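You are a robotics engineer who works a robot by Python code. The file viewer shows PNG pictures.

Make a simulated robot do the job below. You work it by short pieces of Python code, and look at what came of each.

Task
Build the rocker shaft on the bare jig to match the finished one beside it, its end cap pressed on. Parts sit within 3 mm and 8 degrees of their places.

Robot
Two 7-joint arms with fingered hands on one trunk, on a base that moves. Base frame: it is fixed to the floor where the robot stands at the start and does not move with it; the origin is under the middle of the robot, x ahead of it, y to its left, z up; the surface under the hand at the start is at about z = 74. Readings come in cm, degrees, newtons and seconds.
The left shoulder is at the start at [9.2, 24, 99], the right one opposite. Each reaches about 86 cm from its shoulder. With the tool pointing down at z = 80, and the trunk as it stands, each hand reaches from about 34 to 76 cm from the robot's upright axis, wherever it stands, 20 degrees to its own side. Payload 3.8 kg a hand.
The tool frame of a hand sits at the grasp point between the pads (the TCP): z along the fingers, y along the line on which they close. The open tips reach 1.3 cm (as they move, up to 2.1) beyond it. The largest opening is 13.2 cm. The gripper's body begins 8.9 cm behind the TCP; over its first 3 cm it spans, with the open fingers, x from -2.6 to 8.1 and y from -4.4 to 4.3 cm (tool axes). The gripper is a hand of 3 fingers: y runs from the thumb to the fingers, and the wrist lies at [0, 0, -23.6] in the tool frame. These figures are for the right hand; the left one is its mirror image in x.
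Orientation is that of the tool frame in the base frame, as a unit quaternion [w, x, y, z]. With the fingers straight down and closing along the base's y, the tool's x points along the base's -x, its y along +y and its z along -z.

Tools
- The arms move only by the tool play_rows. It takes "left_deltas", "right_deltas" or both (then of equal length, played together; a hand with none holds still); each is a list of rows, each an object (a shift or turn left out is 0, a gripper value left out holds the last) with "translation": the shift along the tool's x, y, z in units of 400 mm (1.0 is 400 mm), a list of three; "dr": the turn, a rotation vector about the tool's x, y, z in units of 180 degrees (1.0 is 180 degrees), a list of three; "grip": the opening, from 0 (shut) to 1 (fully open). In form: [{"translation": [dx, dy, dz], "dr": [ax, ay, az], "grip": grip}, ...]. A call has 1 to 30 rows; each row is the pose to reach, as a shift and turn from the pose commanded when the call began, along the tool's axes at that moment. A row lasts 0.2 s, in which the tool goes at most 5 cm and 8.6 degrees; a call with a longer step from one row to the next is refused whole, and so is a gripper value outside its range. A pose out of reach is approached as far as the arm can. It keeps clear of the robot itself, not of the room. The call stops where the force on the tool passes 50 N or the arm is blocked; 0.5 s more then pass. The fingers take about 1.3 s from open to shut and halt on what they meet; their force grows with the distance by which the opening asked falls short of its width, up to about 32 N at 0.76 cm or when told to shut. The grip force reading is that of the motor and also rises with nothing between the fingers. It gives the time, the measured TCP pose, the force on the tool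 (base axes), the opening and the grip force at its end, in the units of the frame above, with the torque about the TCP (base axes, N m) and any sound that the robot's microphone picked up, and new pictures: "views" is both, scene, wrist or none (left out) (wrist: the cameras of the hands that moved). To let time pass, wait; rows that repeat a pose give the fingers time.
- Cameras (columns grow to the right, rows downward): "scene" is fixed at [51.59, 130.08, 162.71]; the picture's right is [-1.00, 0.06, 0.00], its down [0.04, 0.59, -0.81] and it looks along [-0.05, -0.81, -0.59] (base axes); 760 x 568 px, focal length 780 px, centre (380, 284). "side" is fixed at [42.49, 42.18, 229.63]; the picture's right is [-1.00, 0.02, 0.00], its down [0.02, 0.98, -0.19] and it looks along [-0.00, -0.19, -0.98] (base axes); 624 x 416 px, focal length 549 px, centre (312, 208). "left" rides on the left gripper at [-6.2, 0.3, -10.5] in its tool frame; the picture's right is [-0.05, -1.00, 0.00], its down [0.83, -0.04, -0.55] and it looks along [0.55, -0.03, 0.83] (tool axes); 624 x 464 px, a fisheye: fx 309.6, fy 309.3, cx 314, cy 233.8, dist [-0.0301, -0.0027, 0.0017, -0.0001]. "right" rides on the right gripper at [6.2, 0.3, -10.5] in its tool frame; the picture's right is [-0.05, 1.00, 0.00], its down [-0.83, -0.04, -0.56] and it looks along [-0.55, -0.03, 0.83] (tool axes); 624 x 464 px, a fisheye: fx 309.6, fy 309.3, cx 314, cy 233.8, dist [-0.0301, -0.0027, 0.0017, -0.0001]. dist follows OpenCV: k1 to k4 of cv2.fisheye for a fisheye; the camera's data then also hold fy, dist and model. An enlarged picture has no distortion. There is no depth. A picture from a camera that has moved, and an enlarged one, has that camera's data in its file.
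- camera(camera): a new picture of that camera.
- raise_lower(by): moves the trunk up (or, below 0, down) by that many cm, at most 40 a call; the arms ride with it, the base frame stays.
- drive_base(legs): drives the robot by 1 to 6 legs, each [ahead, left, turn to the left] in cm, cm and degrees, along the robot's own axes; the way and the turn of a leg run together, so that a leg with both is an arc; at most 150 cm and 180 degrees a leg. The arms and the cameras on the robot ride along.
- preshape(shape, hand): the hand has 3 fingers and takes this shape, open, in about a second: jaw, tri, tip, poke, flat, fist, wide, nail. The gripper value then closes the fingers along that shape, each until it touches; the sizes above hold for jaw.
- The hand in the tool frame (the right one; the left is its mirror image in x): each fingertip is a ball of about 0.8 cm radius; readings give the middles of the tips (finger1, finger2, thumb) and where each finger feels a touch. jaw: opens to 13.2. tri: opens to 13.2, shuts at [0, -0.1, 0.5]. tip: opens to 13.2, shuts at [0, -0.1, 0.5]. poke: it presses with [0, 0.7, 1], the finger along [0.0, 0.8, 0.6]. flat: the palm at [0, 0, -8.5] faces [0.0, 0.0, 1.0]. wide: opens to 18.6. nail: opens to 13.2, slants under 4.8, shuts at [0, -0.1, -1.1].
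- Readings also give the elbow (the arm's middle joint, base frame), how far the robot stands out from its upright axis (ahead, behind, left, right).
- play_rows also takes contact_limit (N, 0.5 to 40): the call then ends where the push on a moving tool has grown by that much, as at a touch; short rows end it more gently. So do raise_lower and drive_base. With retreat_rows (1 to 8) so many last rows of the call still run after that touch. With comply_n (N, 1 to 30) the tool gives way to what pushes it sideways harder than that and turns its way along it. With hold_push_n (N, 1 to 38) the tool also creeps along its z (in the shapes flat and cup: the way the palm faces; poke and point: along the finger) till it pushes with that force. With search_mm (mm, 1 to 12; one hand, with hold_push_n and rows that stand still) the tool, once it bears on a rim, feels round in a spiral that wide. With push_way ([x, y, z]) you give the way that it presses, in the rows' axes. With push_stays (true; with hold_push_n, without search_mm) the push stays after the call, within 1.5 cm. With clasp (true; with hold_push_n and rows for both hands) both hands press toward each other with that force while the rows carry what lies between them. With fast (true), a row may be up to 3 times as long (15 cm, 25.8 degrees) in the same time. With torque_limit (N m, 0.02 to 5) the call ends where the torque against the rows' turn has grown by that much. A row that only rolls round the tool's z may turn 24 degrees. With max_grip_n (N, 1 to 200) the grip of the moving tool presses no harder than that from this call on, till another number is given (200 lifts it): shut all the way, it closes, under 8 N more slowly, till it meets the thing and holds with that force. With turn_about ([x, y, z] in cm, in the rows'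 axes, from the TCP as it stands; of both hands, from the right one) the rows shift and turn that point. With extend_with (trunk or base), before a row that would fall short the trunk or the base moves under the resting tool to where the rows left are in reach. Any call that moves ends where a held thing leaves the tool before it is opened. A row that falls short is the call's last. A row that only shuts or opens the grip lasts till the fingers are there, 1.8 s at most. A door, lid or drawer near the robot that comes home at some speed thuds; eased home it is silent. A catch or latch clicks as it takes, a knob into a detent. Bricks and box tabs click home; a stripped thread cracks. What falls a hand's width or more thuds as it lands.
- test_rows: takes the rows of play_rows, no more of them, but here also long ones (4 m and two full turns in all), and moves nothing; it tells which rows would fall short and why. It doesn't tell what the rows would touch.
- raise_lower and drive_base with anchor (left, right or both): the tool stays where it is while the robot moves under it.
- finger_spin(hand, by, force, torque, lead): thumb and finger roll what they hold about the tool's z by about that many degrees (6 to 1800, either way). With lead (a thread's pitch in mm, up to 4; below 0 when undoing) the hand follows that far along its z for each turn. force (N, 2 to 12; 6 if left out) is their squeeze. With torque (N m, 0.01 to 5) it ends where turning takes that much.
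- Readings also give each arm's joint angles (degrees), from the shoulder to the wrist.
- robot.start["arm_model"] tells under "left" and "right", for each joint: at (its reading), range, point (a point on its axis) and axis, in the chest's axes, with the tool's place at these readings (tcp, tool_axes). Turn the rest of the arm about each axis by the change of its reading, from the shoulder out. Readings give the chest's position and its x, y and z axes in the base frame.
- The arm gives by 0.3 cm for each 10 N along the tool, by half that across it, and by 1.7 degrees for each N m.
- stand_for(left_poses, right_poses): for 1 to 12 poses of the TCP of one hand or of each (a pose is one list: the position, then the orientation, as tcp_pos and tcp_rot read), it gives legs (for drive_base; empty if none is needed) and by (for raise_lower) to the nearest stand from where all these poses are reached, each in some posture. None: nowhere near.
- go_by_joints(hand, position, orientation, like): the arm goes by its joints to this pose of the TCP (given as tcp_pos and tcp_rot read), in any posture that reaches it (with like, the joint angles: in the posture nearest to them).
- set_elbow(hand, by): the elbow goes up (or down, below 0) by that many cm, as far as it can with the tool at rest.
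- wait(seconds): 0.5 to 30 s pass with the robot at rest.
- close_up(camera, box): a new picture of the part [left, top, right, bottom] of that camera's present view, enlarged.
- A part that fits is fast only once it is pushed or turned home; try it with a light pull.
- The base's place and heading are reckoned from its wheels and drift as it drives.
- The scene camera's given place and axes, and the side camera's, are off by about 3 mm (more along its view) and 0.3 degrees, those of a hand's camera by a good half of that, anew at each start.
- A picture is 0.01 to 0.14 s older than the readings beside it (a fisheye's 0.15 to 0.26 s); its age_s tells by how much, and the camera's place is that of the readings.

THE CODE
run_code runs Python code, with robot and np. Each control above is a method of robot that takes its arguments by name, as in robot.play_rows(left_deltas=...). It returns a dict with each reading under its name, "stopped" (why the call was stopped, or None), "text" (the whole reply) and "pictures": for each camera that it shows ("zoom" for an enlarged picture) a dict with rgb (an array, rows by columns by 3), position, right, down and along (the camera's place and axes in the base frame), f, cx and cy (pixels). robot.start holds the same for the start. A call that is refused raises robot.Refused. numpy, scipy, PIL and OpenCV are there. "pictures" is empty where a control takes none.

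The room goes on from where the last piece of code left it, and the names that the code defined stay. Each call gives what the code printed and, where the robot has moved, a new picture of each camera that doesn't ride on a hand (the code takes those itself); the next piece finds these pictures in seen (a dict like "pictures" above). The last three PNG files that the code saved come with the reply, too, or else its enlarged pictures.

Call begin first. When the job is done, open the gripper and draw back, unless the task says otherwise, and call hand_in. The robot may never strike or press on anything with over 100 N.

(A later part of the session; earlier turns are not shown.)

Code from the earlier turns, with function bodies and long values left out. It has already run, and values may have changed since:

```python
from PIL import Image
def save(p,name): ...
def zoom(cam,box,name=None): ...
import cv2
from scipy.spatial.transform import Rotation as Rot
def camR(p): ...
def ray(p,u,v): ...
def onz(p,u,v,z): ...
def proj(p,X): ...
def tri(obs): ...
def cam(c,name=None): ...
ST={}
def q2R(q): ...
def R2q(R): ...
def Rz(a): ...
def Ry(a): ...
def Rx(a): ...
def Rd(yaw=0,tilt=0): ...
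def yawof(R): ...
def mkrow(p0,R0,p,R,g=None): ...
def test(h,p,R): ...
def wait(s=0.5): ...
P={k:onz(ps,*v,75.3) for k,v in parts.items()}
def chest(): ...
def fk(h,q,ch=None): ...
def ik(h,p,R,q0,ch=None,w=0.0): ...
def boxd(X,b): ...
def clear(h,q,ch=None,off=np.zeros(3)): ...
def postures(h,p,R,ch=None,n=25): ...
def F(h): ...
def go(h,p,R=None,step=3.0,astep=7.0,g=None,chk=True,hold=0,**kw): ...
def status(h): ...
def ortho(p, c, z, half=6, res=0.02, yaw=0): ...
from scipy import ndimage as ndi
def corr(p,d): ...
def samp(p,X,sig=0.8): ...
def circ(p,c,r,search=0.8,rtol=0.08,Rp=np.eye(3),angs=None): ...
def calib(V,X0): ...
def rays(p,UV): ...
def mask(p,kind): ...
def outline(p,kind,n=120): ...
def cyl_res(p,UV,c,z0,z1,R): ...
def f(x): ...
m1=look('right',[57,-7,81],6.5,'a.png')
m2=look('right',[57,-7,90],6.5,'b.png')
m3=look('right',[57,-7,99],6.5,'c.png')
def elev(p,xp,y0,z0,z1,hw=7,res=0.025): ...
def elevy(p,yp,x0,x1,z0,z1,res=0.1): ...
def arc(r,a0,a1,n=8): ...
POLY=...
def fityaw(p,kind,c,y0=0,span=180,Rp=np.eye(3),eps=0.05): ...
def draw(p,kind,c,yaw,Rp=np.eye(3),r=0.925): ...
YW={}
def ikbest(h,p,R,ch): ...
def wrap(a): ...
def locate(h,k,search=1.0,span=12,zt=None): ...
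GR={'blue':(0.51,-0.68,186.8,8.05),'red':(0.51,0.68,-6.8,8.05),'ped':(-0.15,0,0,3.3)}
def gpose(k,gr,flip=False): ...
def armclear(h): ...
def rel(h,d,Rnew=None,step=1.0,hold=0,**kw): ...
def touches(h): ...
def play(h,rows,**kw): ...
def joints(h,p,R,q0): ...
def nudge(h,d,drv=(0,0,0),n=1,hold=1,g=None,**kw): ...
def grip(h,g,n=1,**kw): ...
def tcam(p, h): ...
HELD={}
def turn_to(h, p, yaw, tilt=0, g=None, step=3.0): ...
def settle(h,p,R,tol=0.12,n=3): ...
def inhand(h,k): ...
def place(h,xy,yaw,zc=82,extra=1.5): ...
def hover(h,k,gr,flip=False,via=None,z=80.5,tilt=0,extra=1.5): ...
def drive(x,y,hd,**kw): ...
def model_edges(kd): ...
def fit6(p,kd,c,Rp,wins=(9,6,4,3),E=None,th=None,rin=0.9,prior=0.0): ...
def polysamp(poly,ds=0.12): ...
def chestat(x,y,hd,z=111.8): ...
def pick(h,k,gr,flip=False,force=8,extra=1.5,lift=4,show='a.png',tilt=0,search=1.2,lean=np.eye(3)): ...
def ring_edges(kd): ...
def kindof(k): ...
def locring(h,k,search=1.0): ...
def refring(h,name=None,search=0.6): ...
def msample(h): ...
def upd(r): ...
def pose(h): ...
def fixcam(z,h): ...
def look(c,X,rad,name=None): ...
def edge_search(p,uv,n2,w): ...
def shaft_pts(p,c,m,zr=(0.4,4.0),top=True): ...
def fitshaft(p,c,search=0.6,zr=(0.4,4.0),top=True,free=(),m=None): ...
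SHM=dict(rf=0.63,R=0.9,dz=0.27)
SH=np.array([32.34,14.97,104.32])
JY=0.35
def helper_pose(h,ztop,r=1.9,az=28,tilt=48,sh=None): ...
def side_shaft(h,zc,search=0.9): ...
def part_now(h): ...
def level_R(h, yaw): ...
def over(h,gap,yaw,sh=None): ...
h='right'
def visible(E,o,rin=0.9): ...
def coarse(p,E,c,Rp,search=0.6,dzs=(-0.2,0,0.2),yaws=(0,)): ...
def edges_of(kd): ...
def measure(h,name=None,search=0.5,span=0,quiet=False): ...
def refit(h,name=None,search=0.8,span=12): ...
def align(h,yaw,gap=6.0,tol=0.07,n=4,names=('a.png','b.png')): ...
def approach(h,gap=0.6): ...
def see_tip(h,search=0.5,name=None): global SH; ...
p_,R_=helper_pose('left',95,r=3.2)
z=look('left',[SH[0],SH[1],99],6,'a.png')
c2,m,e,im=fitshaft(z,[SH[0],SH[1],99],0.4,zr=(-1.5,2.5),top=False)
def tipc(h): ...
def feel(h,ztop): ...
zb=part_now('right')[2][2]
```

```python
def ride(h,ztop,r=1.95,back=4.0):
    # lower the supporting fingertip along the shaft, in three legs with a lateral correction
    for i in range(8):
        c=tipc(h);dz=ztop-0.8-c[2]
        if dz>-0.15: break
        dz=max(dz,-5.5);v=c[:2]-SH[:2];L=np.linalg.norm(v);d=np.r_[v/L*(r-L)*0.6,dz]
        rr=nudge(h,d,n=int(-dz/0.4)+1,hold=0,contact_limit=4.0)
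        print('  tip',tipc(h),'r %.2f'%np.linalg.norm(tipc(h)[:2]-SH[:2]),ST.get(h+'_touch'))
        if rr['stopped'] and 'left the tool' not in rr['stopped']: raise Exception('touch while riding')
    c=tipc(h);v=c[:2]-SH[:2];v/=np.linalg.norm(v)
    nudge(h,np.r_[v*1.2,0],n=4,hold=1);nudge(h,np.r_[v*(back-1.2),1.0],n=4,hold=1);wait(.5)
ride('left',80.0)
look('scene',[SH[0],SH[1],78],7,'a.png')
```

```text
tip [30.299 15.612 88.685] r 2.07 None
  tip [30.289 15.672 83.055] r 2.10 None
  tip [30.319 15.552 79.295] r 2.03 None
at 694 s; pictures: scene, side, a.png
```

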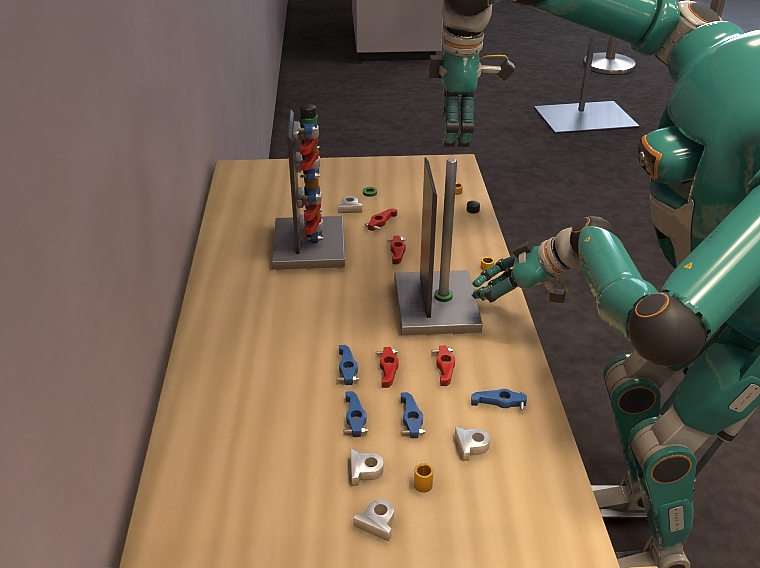

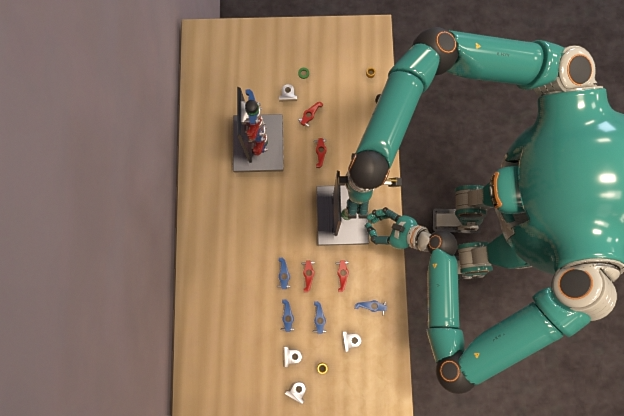

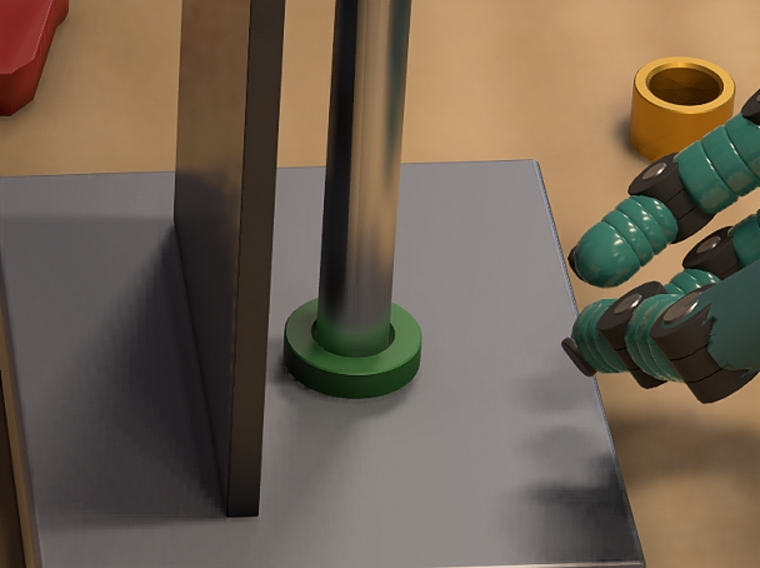

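```python
def side(h): return 1 if h=='left' else -1
def Y0(h): return 180 if h=='left' else 0
def top_out(h):
    t,R=pose(h)
    if t[2]<107.5: nudge(h,[0,0,108.5-t[2]],n=6)
    go(h,[30,SH[1]+24*side(h),109],Rd(Y0(h)))
def helper_in(h,ztop=93,r=6):
    if ST[h+'_shape']!='jaw': upd(robot.preshape(shape='jaw',hand=h))
    grip(h,0.02,3,max_grip_n=8)
    go(h,[26,SH[1]+17*side(h),100],Rd(Y0(h)-15*side(h),-30*side(h)))
    p_,R_=helper_pose(h,ztop,r=r);go(h,p_,R_,hold=1)
def helper_out(h):
    t,R=pose(h)
    go(h,[min(t[0],26.5),SH[1]+8*side(h),max(t[2],86)],R)
    go(h,[27,SH[1]+20*side(h),92],Rd(Y0(h)-12*side(h),-20*side(h)))
    go(h,[30,SH[1]+24*side(h),90],Rd(Y0(h)))
top_out('right');helper_out('left');helper_in('right');status('left');status('right')
STACK=[('w',0.8),('blue',1.4),('ped',1.8),('red',1.4),('spS',1.8),('red',1.4),('ped',1.8),('blue',1.4),('spL',3.2),('blue',1.4),('ped',1.8),('red',1.4),('spS',1.8),('red',1.4),('ped',1.8),('blue',1.4),('w',0.8)]
ZTOP=76.0+np.cumsum([s[1] for s in STACK]);print(ZTOP)
def stackfit(p,kd,c,span=20,dzs=np.arange(-.5,.51,.05),ymin=1.9,y0=0):
    E=model_edges(kd)[:2];best=(-1,)
    G=np.sqrt(ndi.gaussian_filter(p['rgb'].astype(np.float32),(1.,1.,0))+4);H,W=G.shape[:2]
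    def at(q): return np.stack([ndi.map_coordinates(G[...,k],[q[...,1]-.5,q[...,0]-.5],order=1,mode='nearest') for k in range(3)],-1)
    for y in np.arange(y0-span,y0+span+.1,0.5):
        R2=Rz(y);X,N=visible(E,R2.T@(np.array(p['position'])-c));m=np.abs(X[:,1])>ymin;X=X[m];N=N[m];T=np.cross([0,0,1],N)
        uv=proj(p,c+X@R2.T);tg=proj(p,c+(X+T*.01)@R2.T)-uv;tg/=np.linalg.norm(tg,axis=1)[:,None];n2=np.c_[tg[:,1],-tg[:,0]]
        D=np.c_[0*dzs,0*dzs,dzs];U=proj(p,(c+D[:,None]+(X@R2.T)[None]).reshape(-1,3)).reshape(len(D),-1,2)
        s=np.sqrt(np.linalg.norm(at(U+1.5*n2)-at(U-1.5*n2),axis=-1)).mean(1)
        if s.max()>best[0]: best=(s.max(),y,dzs[s.argmax()],U[s.argmax()])
    return best
MC=np.array([57.05,-7.45]);ims=[]
for p,idx in((m1,(1,3,5)),(m2,(5,7,9)),(m3,(11,13,15))):
    im=p['rgb'].copy()
    for i in idx:
        s,y,dz,U=stackfit(p,STACK[i][0],np.r_[MC,ZTOP[i]]);print(i,STACK[i][0],'yaw',y,'dz %.2f s %.2f'%(dz,s))
        for u,v in U: cv2.circle(im,(int(u*4-2),int(v*4-2)),4,(255,255,0),-1,cv2.LINE_AA,2)
    ims.append(im)
Image.fromarray(np.hstack(ims)).save('a.png')
```

```text
left [29.92 39.   90.04] yaw -179.66 z [ 0.002 -0.002 -1.   ] F [ 0.2 -0.4  0.2] w 0.37 gf 0.1 q [92.3, 70.8, -72.4, 103.9, 92.4, -83.9, -36.0]
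right [26.02 11.98 91.6 ] yaw 27.75 z [ 0.662  0.348 -0.664] F [ 0.  -0.2 -0.8] w 0.37 gf 0.0 q [90.8, 55.5, -82.0, 138.4, 27.2, -74.2, -3.4]
[ 76.8  78.2  80.   81.4  83.2  84.6  86.4  87.8  91.   92.4  94.2  95.6  97.4  98.8 100.6 102.  102.8]
1 blue yaw 0.0 dz -0.05 s 1.34
3 red yaw 0.5 dz -0.00 s 1.41
5 red yaw 0.0 dz 0.05 s 1.39
5 red yaw 0.5 dz -0.10 s 1.25
7 blue yaw 0.5 dz -0.05 s 1.36
9 blue yaw 0.5 dz 0.05 s 1.43
11 red yaw 0.0 dz 0.10 s 1.32
13 red yaw 0.0 dz 0.15 s 1.40
15 blue yaw 0.5 dz 0.20 s 1.29
at 710 s; pictures: scene, side, a.png
```

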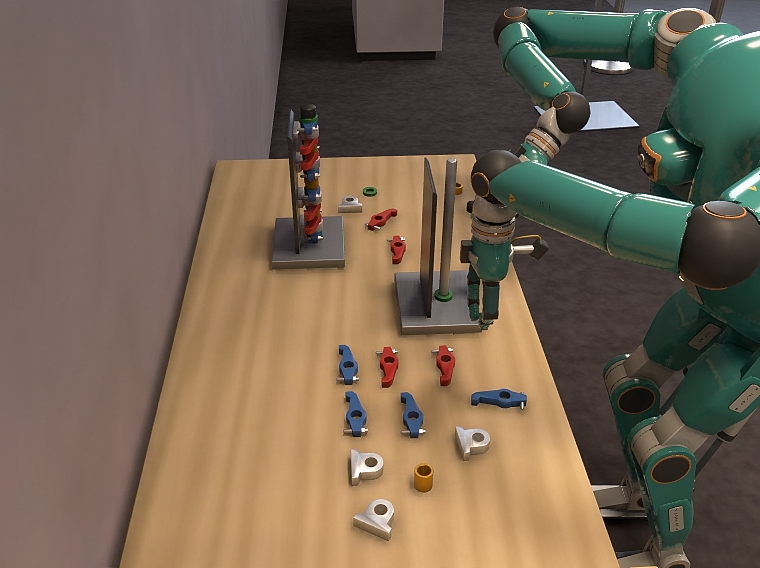

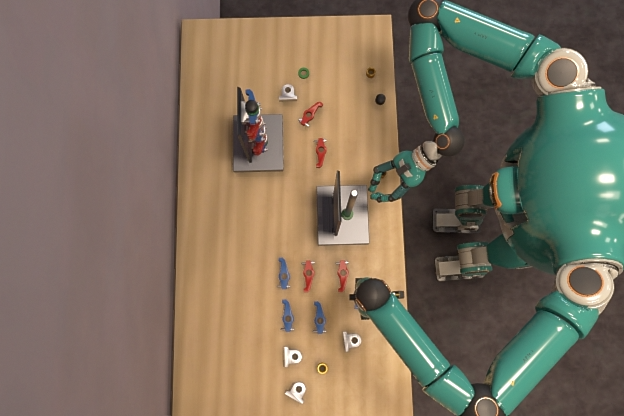

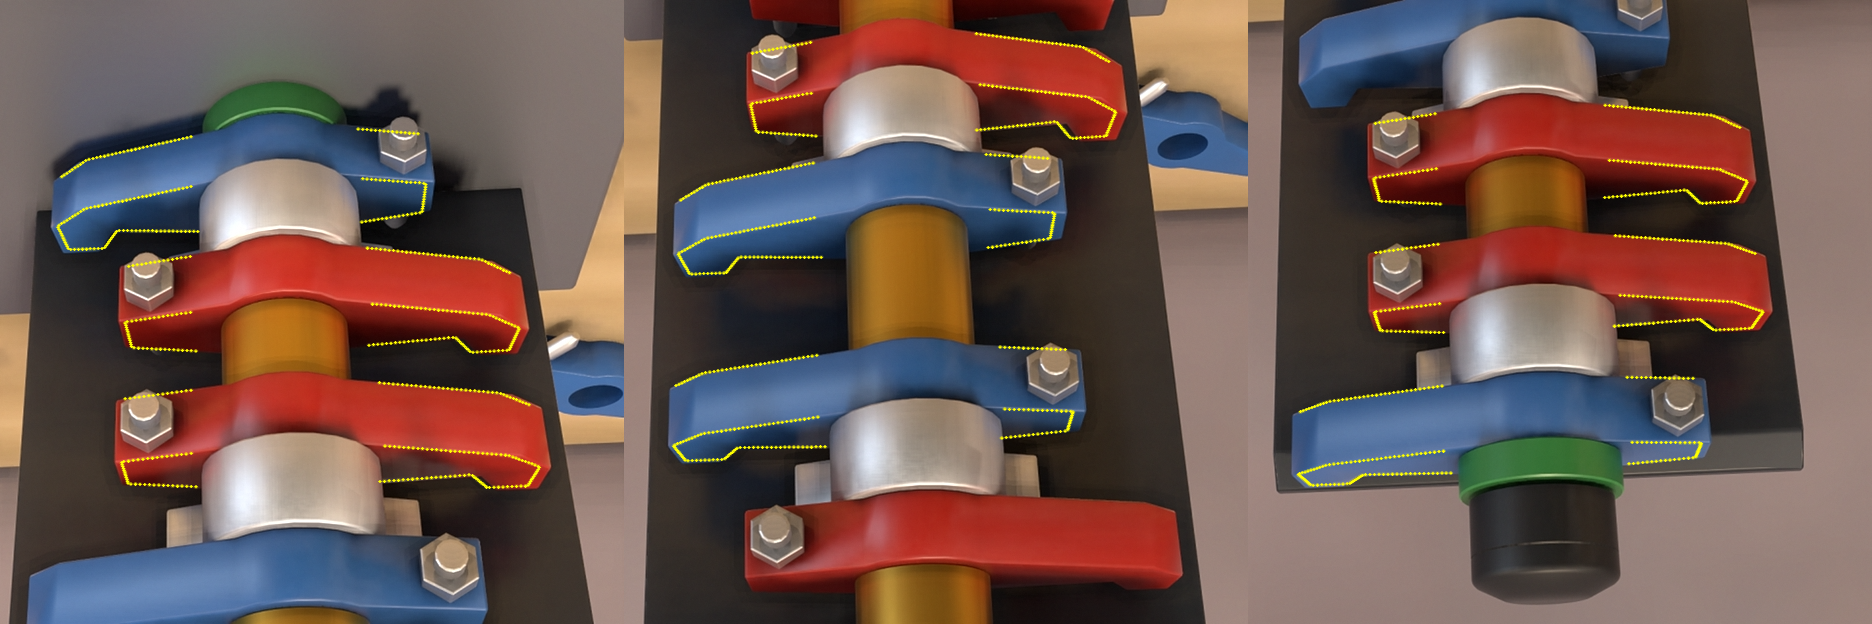

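```python
RK=[(3.40,-0.6),(3.40,0.6)]+arc(1.54,46,135)+[(-3.85,0.8),(-4.28,1.58),(-5.15,1.56),(-5.25,0.5),(-4.49,-0.19)]+arc(1.54,228,316)
POLY['blue']=np.array([(v,u) for u,v in RK]);POLY['red']=np.array([(v,-u) for u,v in RK])
def carry(h,yaw):
    t,R=pose(h);s=side(h)
    y=SH[1]+s*max(20,(t[1]-SH[1])*s*0.7)
    go(h,[t[0],t[1],84],R)
    Rl=level_R(h,yaw)
    turn_to(h,[min(max(t[0],30),36),y,96],yawof(Rl))
    go(h,[32,SH[1]+s*19,112],Rl)
    p_,R_=over(h,6.0,yaw);go(h,p_+[0,0,0.8],R_,hold=1)
    measure(h,'a.png',search=0.4,span=3);see_tip(h,0.9,'b.png')
P['blueD']=np.array([25.6,40.8,75.45])
h='left'
hover(h,'blueD',GR['blue']);pick(h,'blueD',GR['blue'],search=1.3,show='c.png');status(h)
carry(h,JY);status(h)
align(h,JY);o1,o2=approach(h)
```

```text
{'bare': 17.1, 'master': 44.9, 'table': 17.3, 'wall': 50.2, 'shaft': 20.8}
{'bare': 16.4, 'master': 44.8, 'table': 11.9, 'wall': 50.0, 'shaft': 20.5}
blueD at [25.506 40.7   75.45 ] r 0.928 e 0.0022 yaw 79.5 s 6.9
blueD at [25.482 40.795 75.45 ] r 0.927 e 0.0048 yaw 79.4 s 6.4
STOPPED stopped in row 14 (left hand): the force on the tool changed by as much as was asked; the  [26.46 41.07 75.39] [ 0.3 -0.6  0.5]
grip w 7.35 f 0.0 None
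in hand [-1.004 -0.115 -0.349] axis [4.5 3.1] yaw rel -167.3 e 1.14
Traceback (most recent call last):
  File "code73", line 15, in <module>
    hover(h,'blueD',GR['blue']);pick(h,'blueD',GR['blue'],search=1.3,show='c.png');status(h)
                                ~~~~^^^^^^^^^^^^^^^^^^^^^^^^^^^^^^^^^^^^^^^^^^^^^^
  File "code49", line 15, in pick
    refit(h,show,search=0.8,span=15)
    ~~~~~^^^^^^^^^^^^^^^^^^^^^^^^^^^
  File "code64", line 34, in refit
    def refit(h,name=None,search=0.8,span=12): return measure(h,name,search,span)
                                                      ~~~~~~~^^^^^^^^^^^^^^^^^^^^
  File "code64", line 32, in measure
    if e>0.75 or abs(cn[2]-c_[2])>0.6: Image.fromarray(im).save('bad.png');raise Exception('poor in-hand fit')
                                                                           ^^^^^^^^^^^^^^^^^^^^^^^^^^^^^^^^^^^
Exception: poor in-hand fit
at 727 s; pictures: scene, side, c.png, bad.png
```

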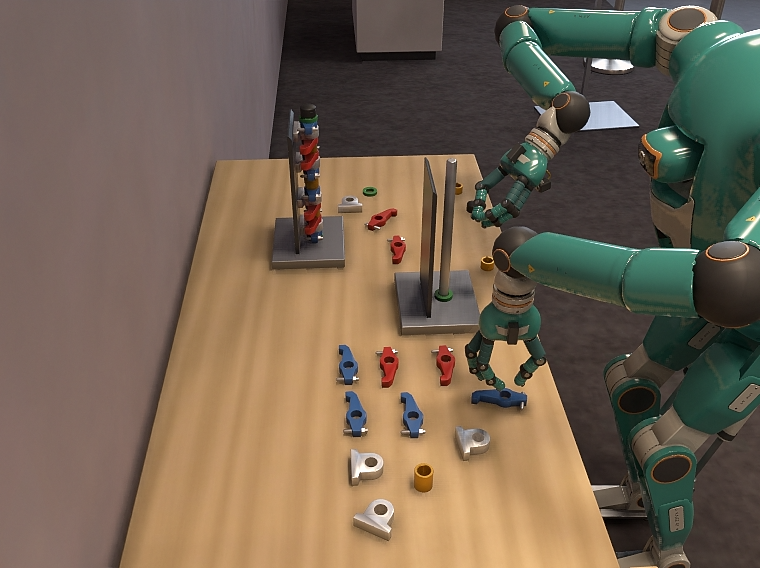

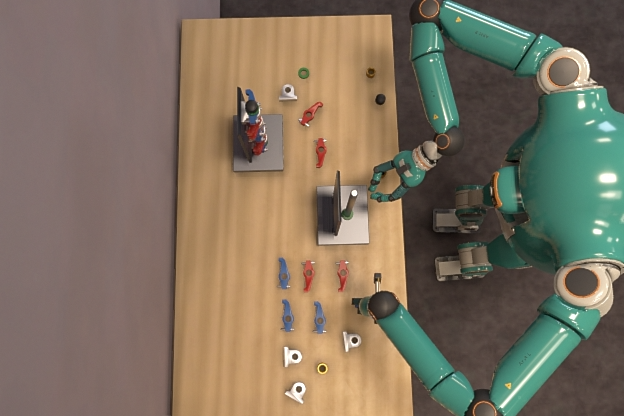

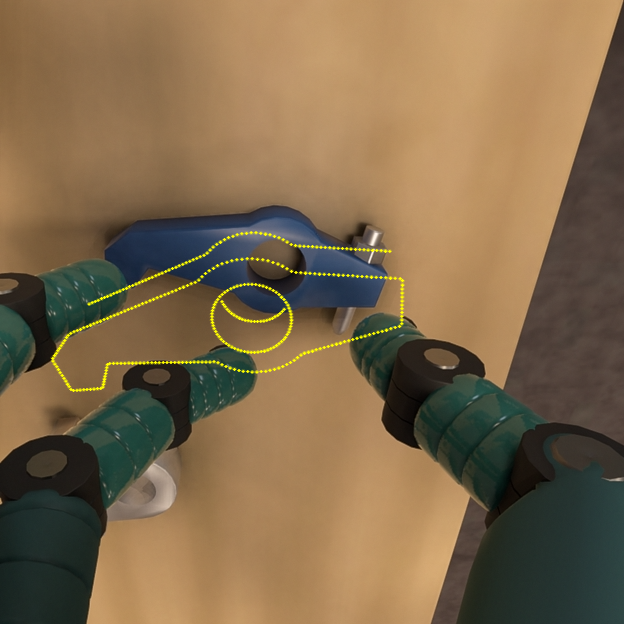

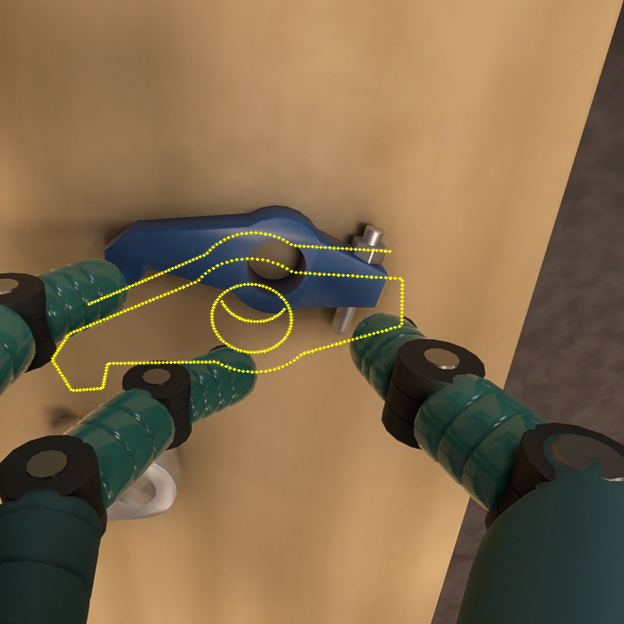

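```python
HELD.pop(h,None)
GR['blue']=(0.38,-0.68,184.4,8.05);GR['red']=(0.38,0.68,-4.4,8.05)
def pick(h,k,gr,flip=False,force=8,extra=1.5,lift=4,show='a.png',search=1.2):
    locate(h,k,search=search);xy,yw=gpose(k,gr,flip);R=Rd(yw)
    go(h,[*xy,77.7],R,hold=1,g=(gr[3]+extra)/13.2);locate(h,k,search=0.4,span=4);xy,yw=gpose(k,gr,flip);R=Rd(yw)
    t,R0=pose(h);nudge(h,np.r_[xy-t[:2],-0.3],np.degrees(Rot.from_matrix(R@R0.T).as_rotvec()),hold=1)
    r=nudge(h,[0,0,-2.7],n=14,hold=0,contact_limit=3.0)
    if pose(h)[0][2]>75.8: raise Exception('touched too high')
    nudge(h,[0,0,0.12]);locate(h,k,search=0.4,span=4);xy,yw=gpose(k,gr,flip);e=xy-pose(h)[0][:2];print('grip offset',e)
    if np.linalg.norm(e)>0.15: nudge(h,np.r_[e,0.03],hold=1);locate(h,k,search=0.4,span=4);print('grip offset',gpose(k,gr,flip)[0]-pose(h)[0][:2])
    inhand(h,k);grip(h,0,3,max_grip_n=force);wait(.6)
    print('grip w',ST[h+'_grip_width'],'f',ST[h+'_grasp_force'],ST.get(h+'_touch'))
    if abs(ST[h+'_grip_width']-gr[3])>0.9 or ST[h+'_grasp_force']<4 or any(x is None for x in ST.get(h+'_touch',[None])): raise Exception('odd grip')
    r=nudge(h,[0,0,lift],n=int(lift/0.8))
    if r['stopped']: raise Exception('lost')
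    refit(h,show,search=0.6,span=6)
grip(h,9.6/13.2,2);nudge(h,[0,0,1])
pick(h,'blueD',GR['blue'],search=1.0,show='c.png');status(h)
carry(h,JY);status(h)
align(h,JY);o1,o2=approach(h)
```

```text
blueD at [25.427 40.59  75.45 ] r 0.930 e 0.0030 yaw 77.0 s 6.7
blueD at [25.401 40.625 75.45 ] r 0.929 e 0.0046 yaw 77.0 s 6.1
STOPPED stopped in row 13 (left hand): the force on the tool changed by as much as was asked; the  [26.16 40.74 75.5 ] [-0.4 -0.4  0.6]
blueD at [25.386 40.601 75.45 ] r 0.926 e 0.0039 yaw 77.0 s 6.1
grip offset [ 0.001 -0.043]
grip w 7.24 f 0.0 None
Traceback (most recent call last):
  File "code74", line 19, in <module>
    pick(h,'blueD',GR['blue'],search=1.0,show='c.png');status(h)
    ~~~~^^^^^^^^^^^^^^^^^^^^^^^^^^^^^^^^^^^^^^^^^^^^^^
  File "code74", line 14, in pick
    if abs(ST[h+'_grip_width']-gr[3])>0.9 or ST[h+'_grasp_force']<4 or any(x is None for x in ST.get(h+'_touch',[None])): raise Exception('odd grip')
                                                                                                                          ^^^^^^^^^^^^^^^^^^^^^^^^^^^
Exception: odd grip
at 738 s; pictures: scene, side, 1234_zoom.png, 1239_zoom.png, 1245_zoom.png
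```

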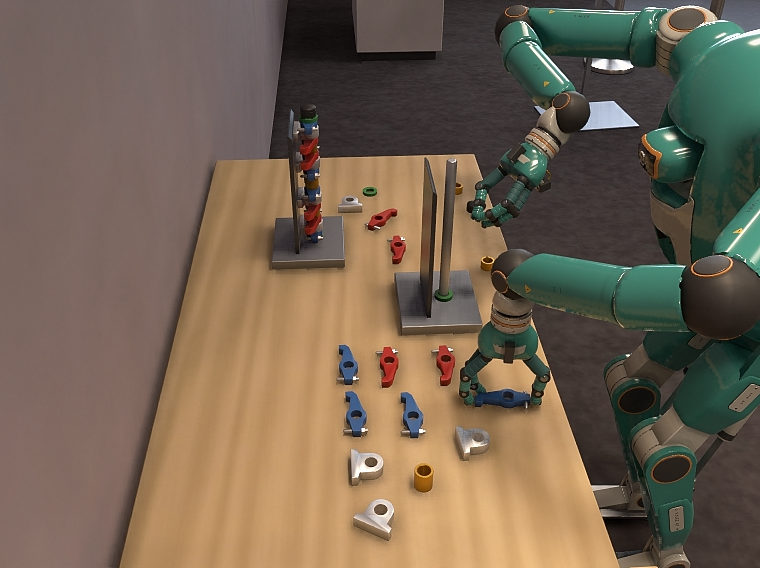

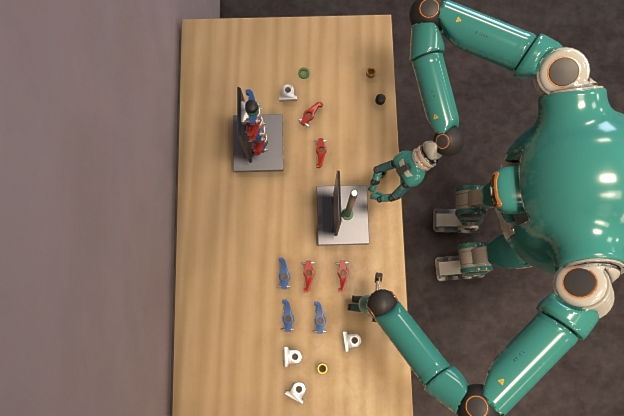

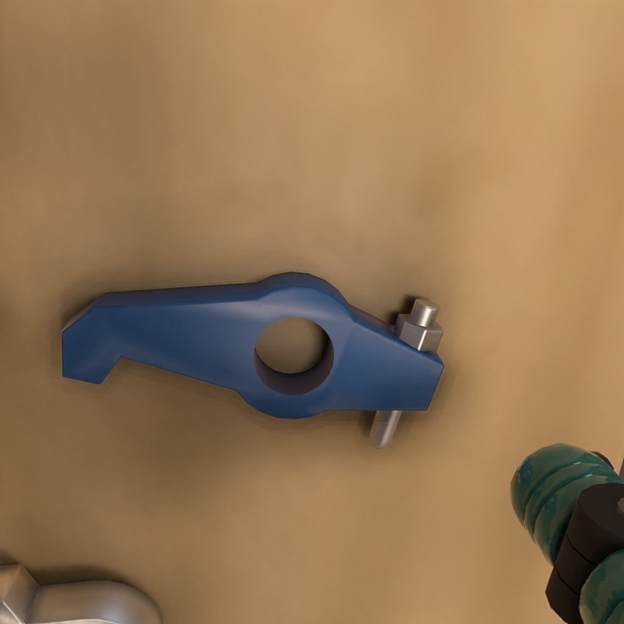

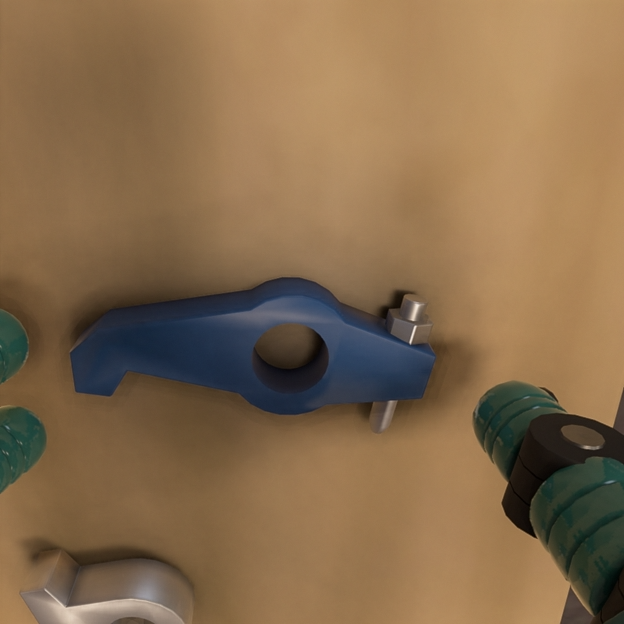

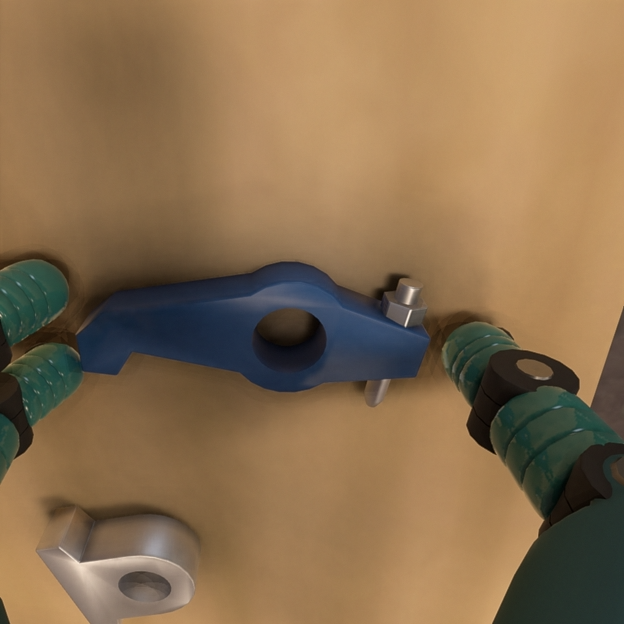

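```python
r=wait(1.0);print('\n'.join(l for l in r['text'].split('\n') if l.startswith('left')));look(h,P['blueD'],7,'a.png');look('scene',P['blueD'],7,'b.png')
```

```text
left_tcp_pos: [26.14, 40.82, 75.44]
left_tcp_rot: [-0.001, 0.758, 0.653, 0.0]
left_wrist_force: [0.3, 0.4, 0.0]
left_mean force: [0.04, -0.18, 0.1]
left_torque: [0.01, 0.02, -0.02]
left_grip_width: 6.52
left_grasp_force: 0.1
left_shape: jaw
left_fingertips: [[-1.23, 1.49, 0.46], [1.13, 5.02, 0.55], [-0.05, -5.62, 0.41]]
left_joint angles: [76.1, 67.6, -78.2, 104.5, 77.6, -69.5, 47.7]
left_elbow: [8.22, 61.97, 110.34]
at 739 s; pictures: scene, side, a.png, b.png
```

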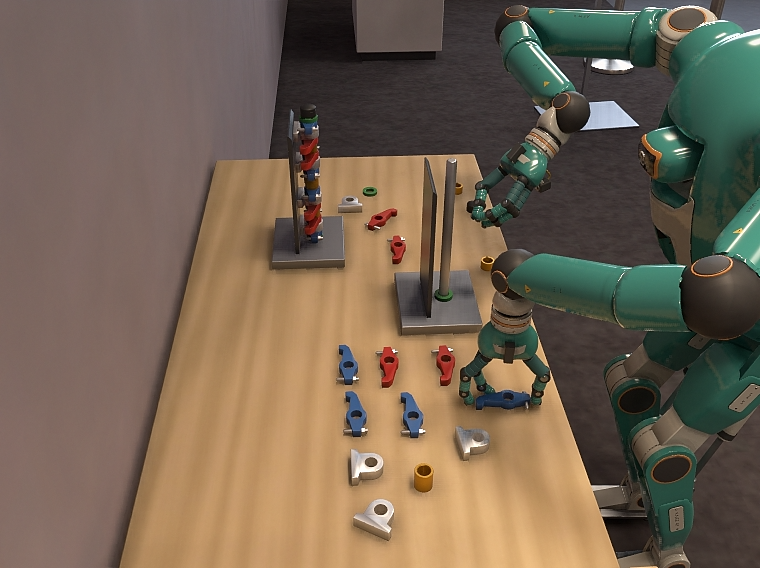

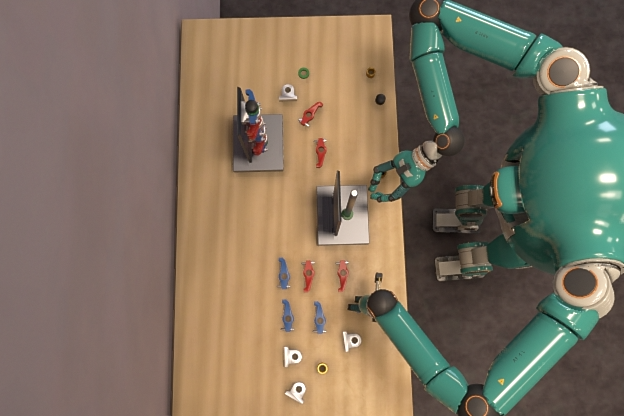

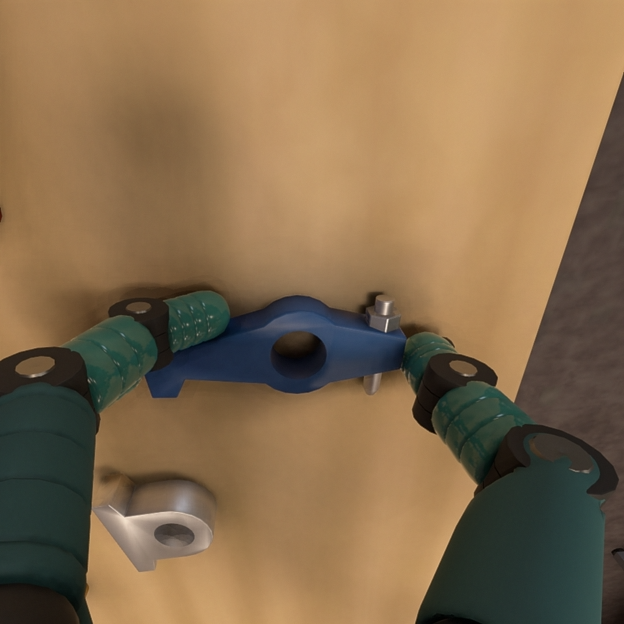

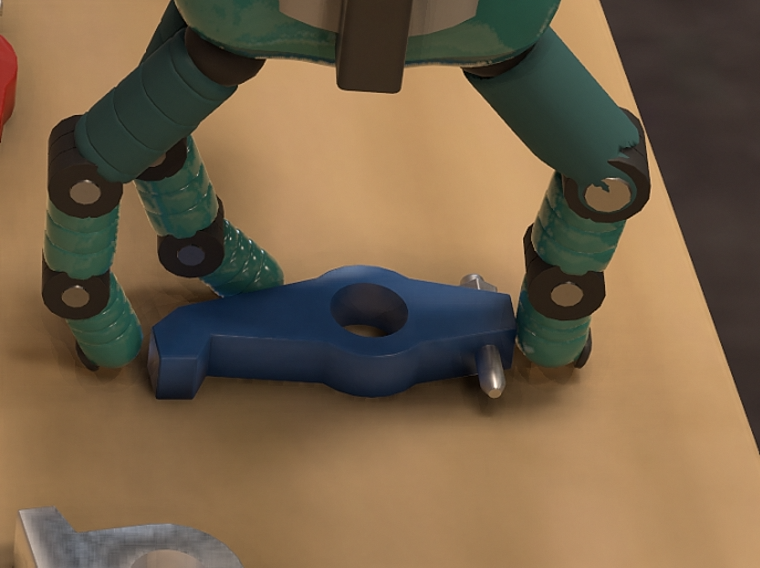

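```python
HELD.pop(h,None)
nudge(h,[0,0,0.15],g=10/13.2,hold=3);nudge(h,[0,0,5],n=4)
YW['blueD']=85;Image.fromarray(locate(h,'blueD',search=1.0,span=15)).save('c.png')
GRX=(0,0,90,2.65)
nudge(h,[0,0,2],n=2)
hover(h,'blueD',GRX,extra=1.8);pick(h,'blueD',GRX,extra=1.8,search=1.0,show='c.png');status(h)
carry(h,JY);status(h)
align(h,JY);o1,o2=approach(h)
```

```text
blueD at [25.139 41.154 75.45 ] r 0.927 e 0.0028 yaw 89.3 s 6.9
{'bare': 17.1, 'master': 45.5, 'table': 13.9, 'wall': 51.5, 'shaft': 20.7}
{'bare': 16.9, 'master': 45.5, 'table': 11.8, 'wall': 51.4, 'shaft': 20.7}
blueD at [25.171 41.084 75.45 ] r 0.932 e 0.0038 yaw 89.5 s 6.5
blueD at [25.289 41.111 75.45 ] r 0.933 e 0.0041 yaw 89.5 s 6.0
STOPPED stopped in row 12 (left hand): the force on the tool changed by as much as was asked; the  [25.19 41.05 75.44] [ 0.2  0.6 -0.2]
blueD at [25.202 41.112 75.45 ] r 0.928 e 0.0052 yaw 89.7 s 6.2
grip offset [-0.01   0.022]
grip w 2.46 f 7.5 [[-0.81, 1.48, 0.51], [0.81, 1.53, 0.5], [0.15, -1.49, 0.38]]
in hand [-0.089  0.099 -0.113] axis [ 0.4 -0.5] yaw rel -89.3 e 0.50
left [25.302 41.125 79.514] yaw 179.31 z [ 0.002 -0.    -1.   ] F [ 0.32  0.23 -0.59] w 2.46 gf 7.8 q [79.6, 72.4, -77.0, 110.3, 81.1, -72.2, -33.4]
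in hand [-0.066  0.103 -0.08 ] axis [ 0.2 -0.1] yaw rel -89.2 e 0.48
tip [ 32.656  15.274 104.32 ] e 0.56
left [ 32.191  14.807 112.53 ] yaw 89.76 z [ 0.01 -0.01 -1.  ] F [ 0.29  0.18 -1.  ] w 2.46 gf 8.1 q [124.6, 35.0, -70.8, 68.4, 106.4, -103.6, -116.5]
in hand [-0.065  0.103 -0.08 ] axis [0.2 0.1] yaw rel -89.2 e 0.41
tip [ 32.265  15.393 104.32 ] e 1.11
  off [-0.444  0.045] tilt [-0.2  0.1] yaw 0.3
in hand [-0.049  0.087 -0.102] axis [ 1.4 -0.5] yaw rel -89.4 e 0.33
tip [ 31.999  15.3   104.32 ] e 0.47
  off [-0.389 -0.115] tilt [ 0.8 -1.3] yaw 0.0
in hand [-0.048  0.088 -0.097] axis [ 1.5 -0.3] yaw rel -89.5 e 0.47
tip [ 32.357  15.623 104.32 ] e 0.60
  off [0.429 0.27 ] tilt [-0.3  0.1] yaw 0.4
in hand [-0.044  0.086 -0.099] axis [ 1.5 -0.4] yaw rel -89.5 e 0.49
tip [ 31.998  15.699 104.32 ] e 0.82
  off [-0.344  0.069] tilt [-0.1  0.1] yaw 0.4
in hand [-0.05   0.092 -0.108] axis [ 1.4 -0.2] yaw rel -89.4 e 0.49
numpy/_core/fromnumeric.py:3860: RuntimeWarning: Mean of empty slice.
  return _methods._mean(a, axis=axis, dtype=dtype,
numpy/_core/_methods.py:144: RuntimeWarning: invalid value encountered in scalar divide
  ret = ret.dtype.type(ret / rcount)
at gap 0.59: off by tip [-0.063 -0.055] by sides [-1613.68  -9740.065] e nan
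at 772 s; pictures: scene, side, c.png, a.png, b.png
```

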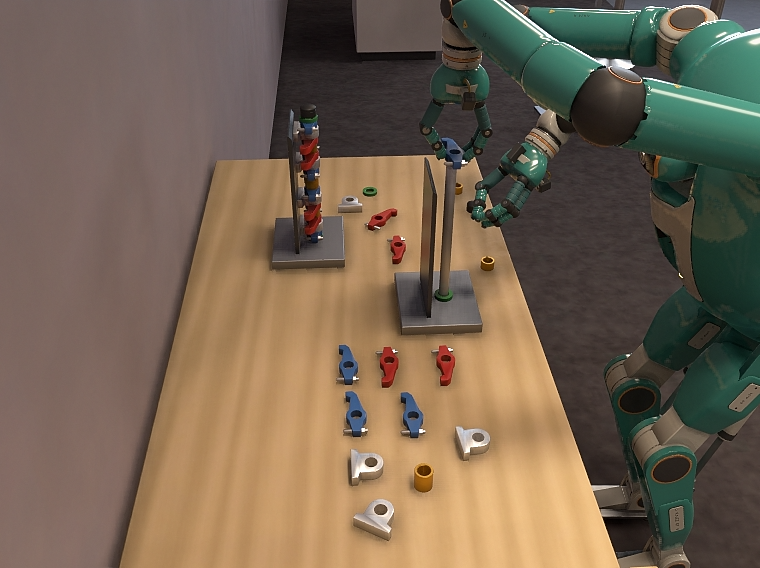

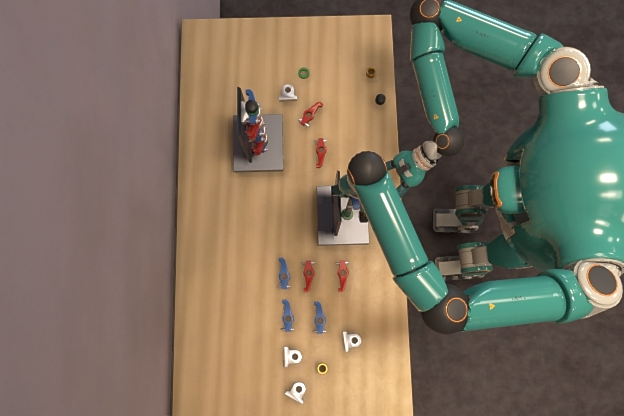

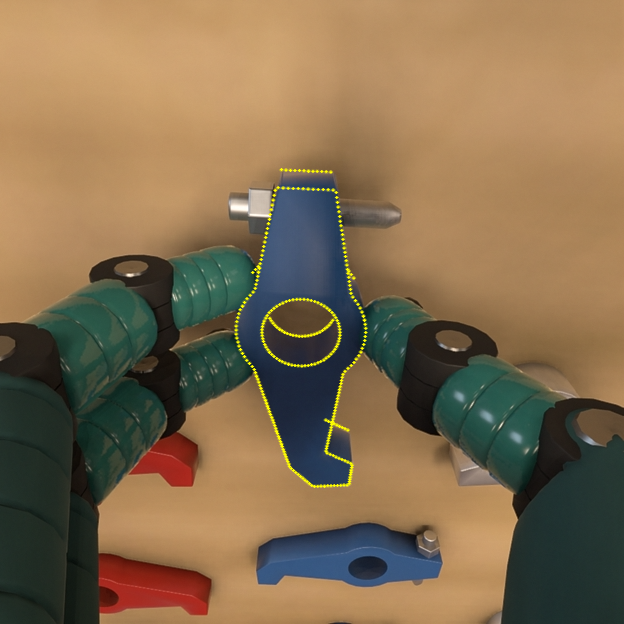

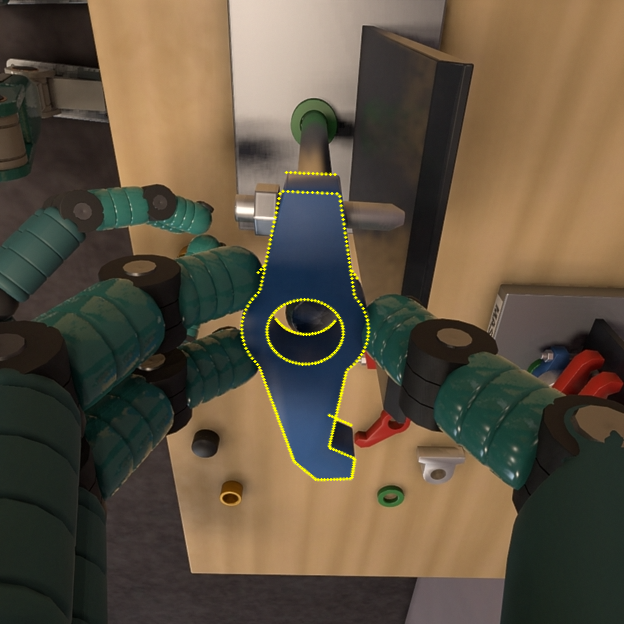

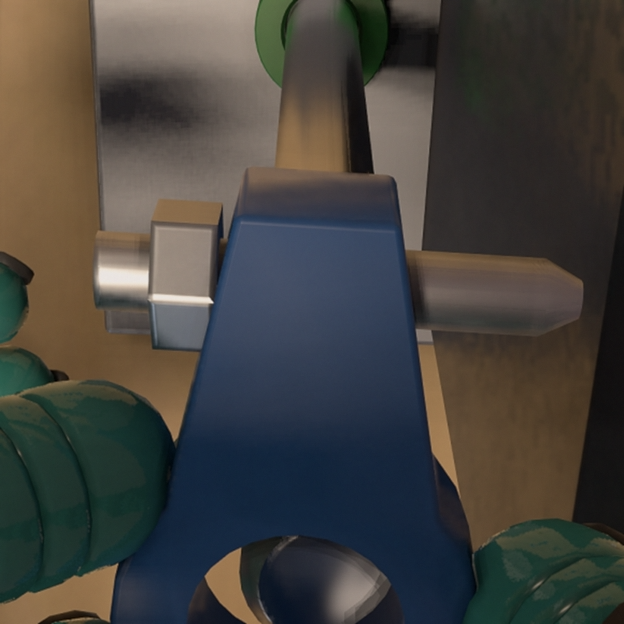

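```python
SH=np.array([32.3,15.0,104.32])
nudge(h,[0,0,4],n=4)
def survey(h,yaw,offs,gap=4.5,name='b.png',search=0.5):
    global SH
    cs=[];ims=[]
    for dx,dy in offs:
        p_,R_=over(h,gap,yaw);go(h,p_+[dx,dy,0],R_,hold=1,step=2);wait(.5)
        z=look(h,SH,2.2);c,m,e,im=fitshaft(z,SH,search);print('  tip',c,'e %.2f'%e);cs.append(c);ims.append(cv2.resize(im,(312,312)))
    Image.fromarray(np.hstack(ims)).save(name)
    return np.array(cs)
cs=survey(h,JY,[(-3.5,-1.5),(3.8,-1.5),(0,-4.5),(-3,-3),(3,-3)])
```

```text
tip [ 32.348  15.068 104.32 ] e 0.72
  tip [ 32.316  15.041 104.32 ] e 0.51
  tip [ 32.305  14.985 104.32 ] e 0.26
  tip [ 32.296  15.051 104.32 ] e 0.50
  tip [ 32.36   15.096 104.32 ] e 0.51
at 780 s; pictures: scene, side, b.png
```

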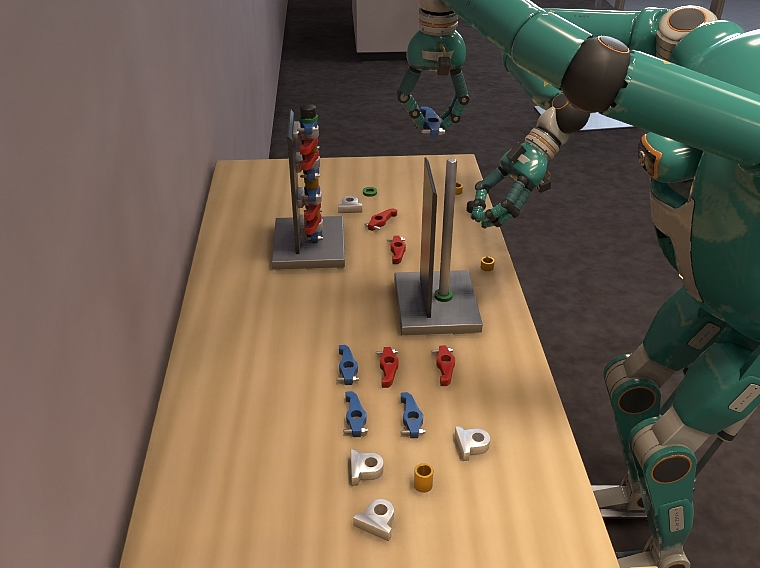

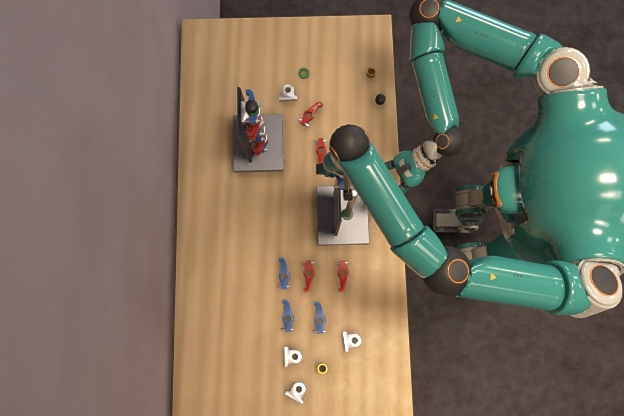

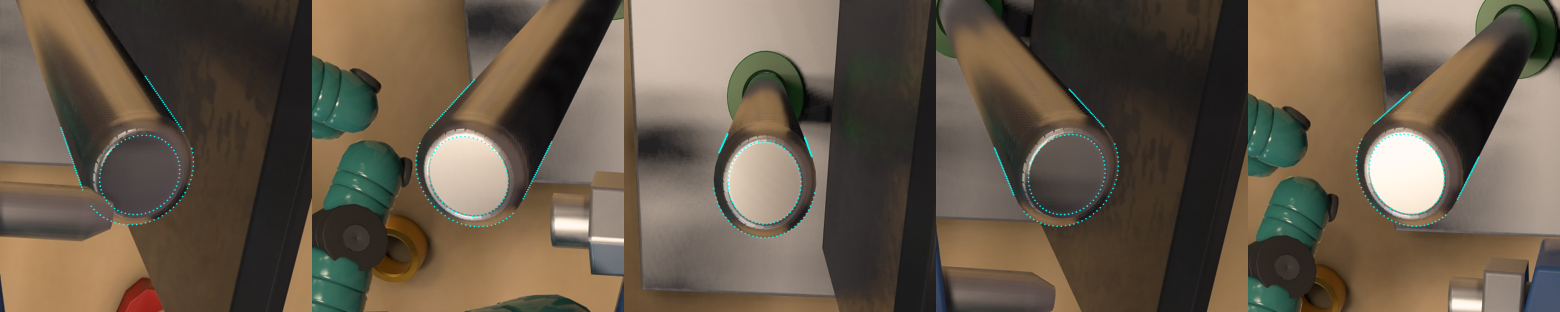

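```python
SH=np.r_[np.mean(np.vstack([cs[:,:2],[[32.3,15.03]]*2]),0),104.32];print(SH)
def fix(h):
    wait(.5);fixcam(cam(h),h)
def steer(h,yaw,gaps=(3.0,2.2,1.5,0.9,0.45),name='a.png'):
    p_,R_=over(h,4.0,yaw);go(h,p_,R_,hold=1,step=1.5);measure(h,None,search=0.2)
    for i,g in enumerate(gaps):
        p_,R_=over(h,g,yaw);t,R=pose(h);rv=np.degrees(Rot.from_matrix(R_@R.T).as_rotvec())
        c,Rw,b=part_now(h);e=SH[:2]-b[:2]
        if i>=2: rv=rv*0
        else: e=(p_-t)[:2]
        nudge(h,np.r_[e*(1.0 if i==0 else 0.6),p_[2]-t[2]],rv*0.8,n=2,hold=1);fix(h)
        c,Rw,b=part_now(h);print('  gap %.2f off'%(b[2]-SH[2]),SH[:2]-b[:2],'tilt',np.degrees(Rw[:2,2]).round(1),'yaw %.1f'%np.degrees(np.arctan2(Rw[1,0],Rw[0,0])))
    c,Rw,b=part_now(h);z=look(h,c,3.0);im=draw(z,'none',c,0,Rw)
    for u,v in proj(z,shaft_pts(z,SH,SHM)[0][:60]): cv2.circle(im,(int(u),int(v)),1,(255,0,255),-1)
    Image.fromarray(im).save(name)
    return SH[:2]-b[:2]
def thread(h,zb,e=(0,0),lim=3.0):
    if np.linalg.norm(e)>0.06: nudge(h,np.r_[np.array(e)*0.6,-0.1],hold=1)
    b=part_now(h)[2];d=zb-b[2]
    r=nudge(h,[0,0,d],n=min(30,int(-d/0.15)+1),hold=0,contact_limit=lim);wait(.5)
    b=part_now(h)[2];print('bottom at',b,'F',F(h),ST.get(h+'_touch'));return r['stopped'] is None
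e=steer(h,JY)
```

```text
[ 32.318  15.043 104.32 ]
in hand [-0.035  0.091 -0.073] axis [0.5 0.3] yaw rel -89.7 e 0.46
  gap 3.08 off [0.087 0.144] tilt [-0.3  0.5] yaw 0.1
  gap 2.11 off [0.01  0.078] tilt [0.2 0. ] yaw 0.4
  gap 1.61 off [-0.03  -0.022] tilt [0.2 0. ] yaw 0.4
  gap 0.84 off [-0.04   0.063] tilt [0.2 0. ] yaw 0.4
  gap 0.39 off [ 0.024 -0.068] tilt [0.2 0.1] yaw 0.4
at 789 s; pictures: scene, side, a.png
```

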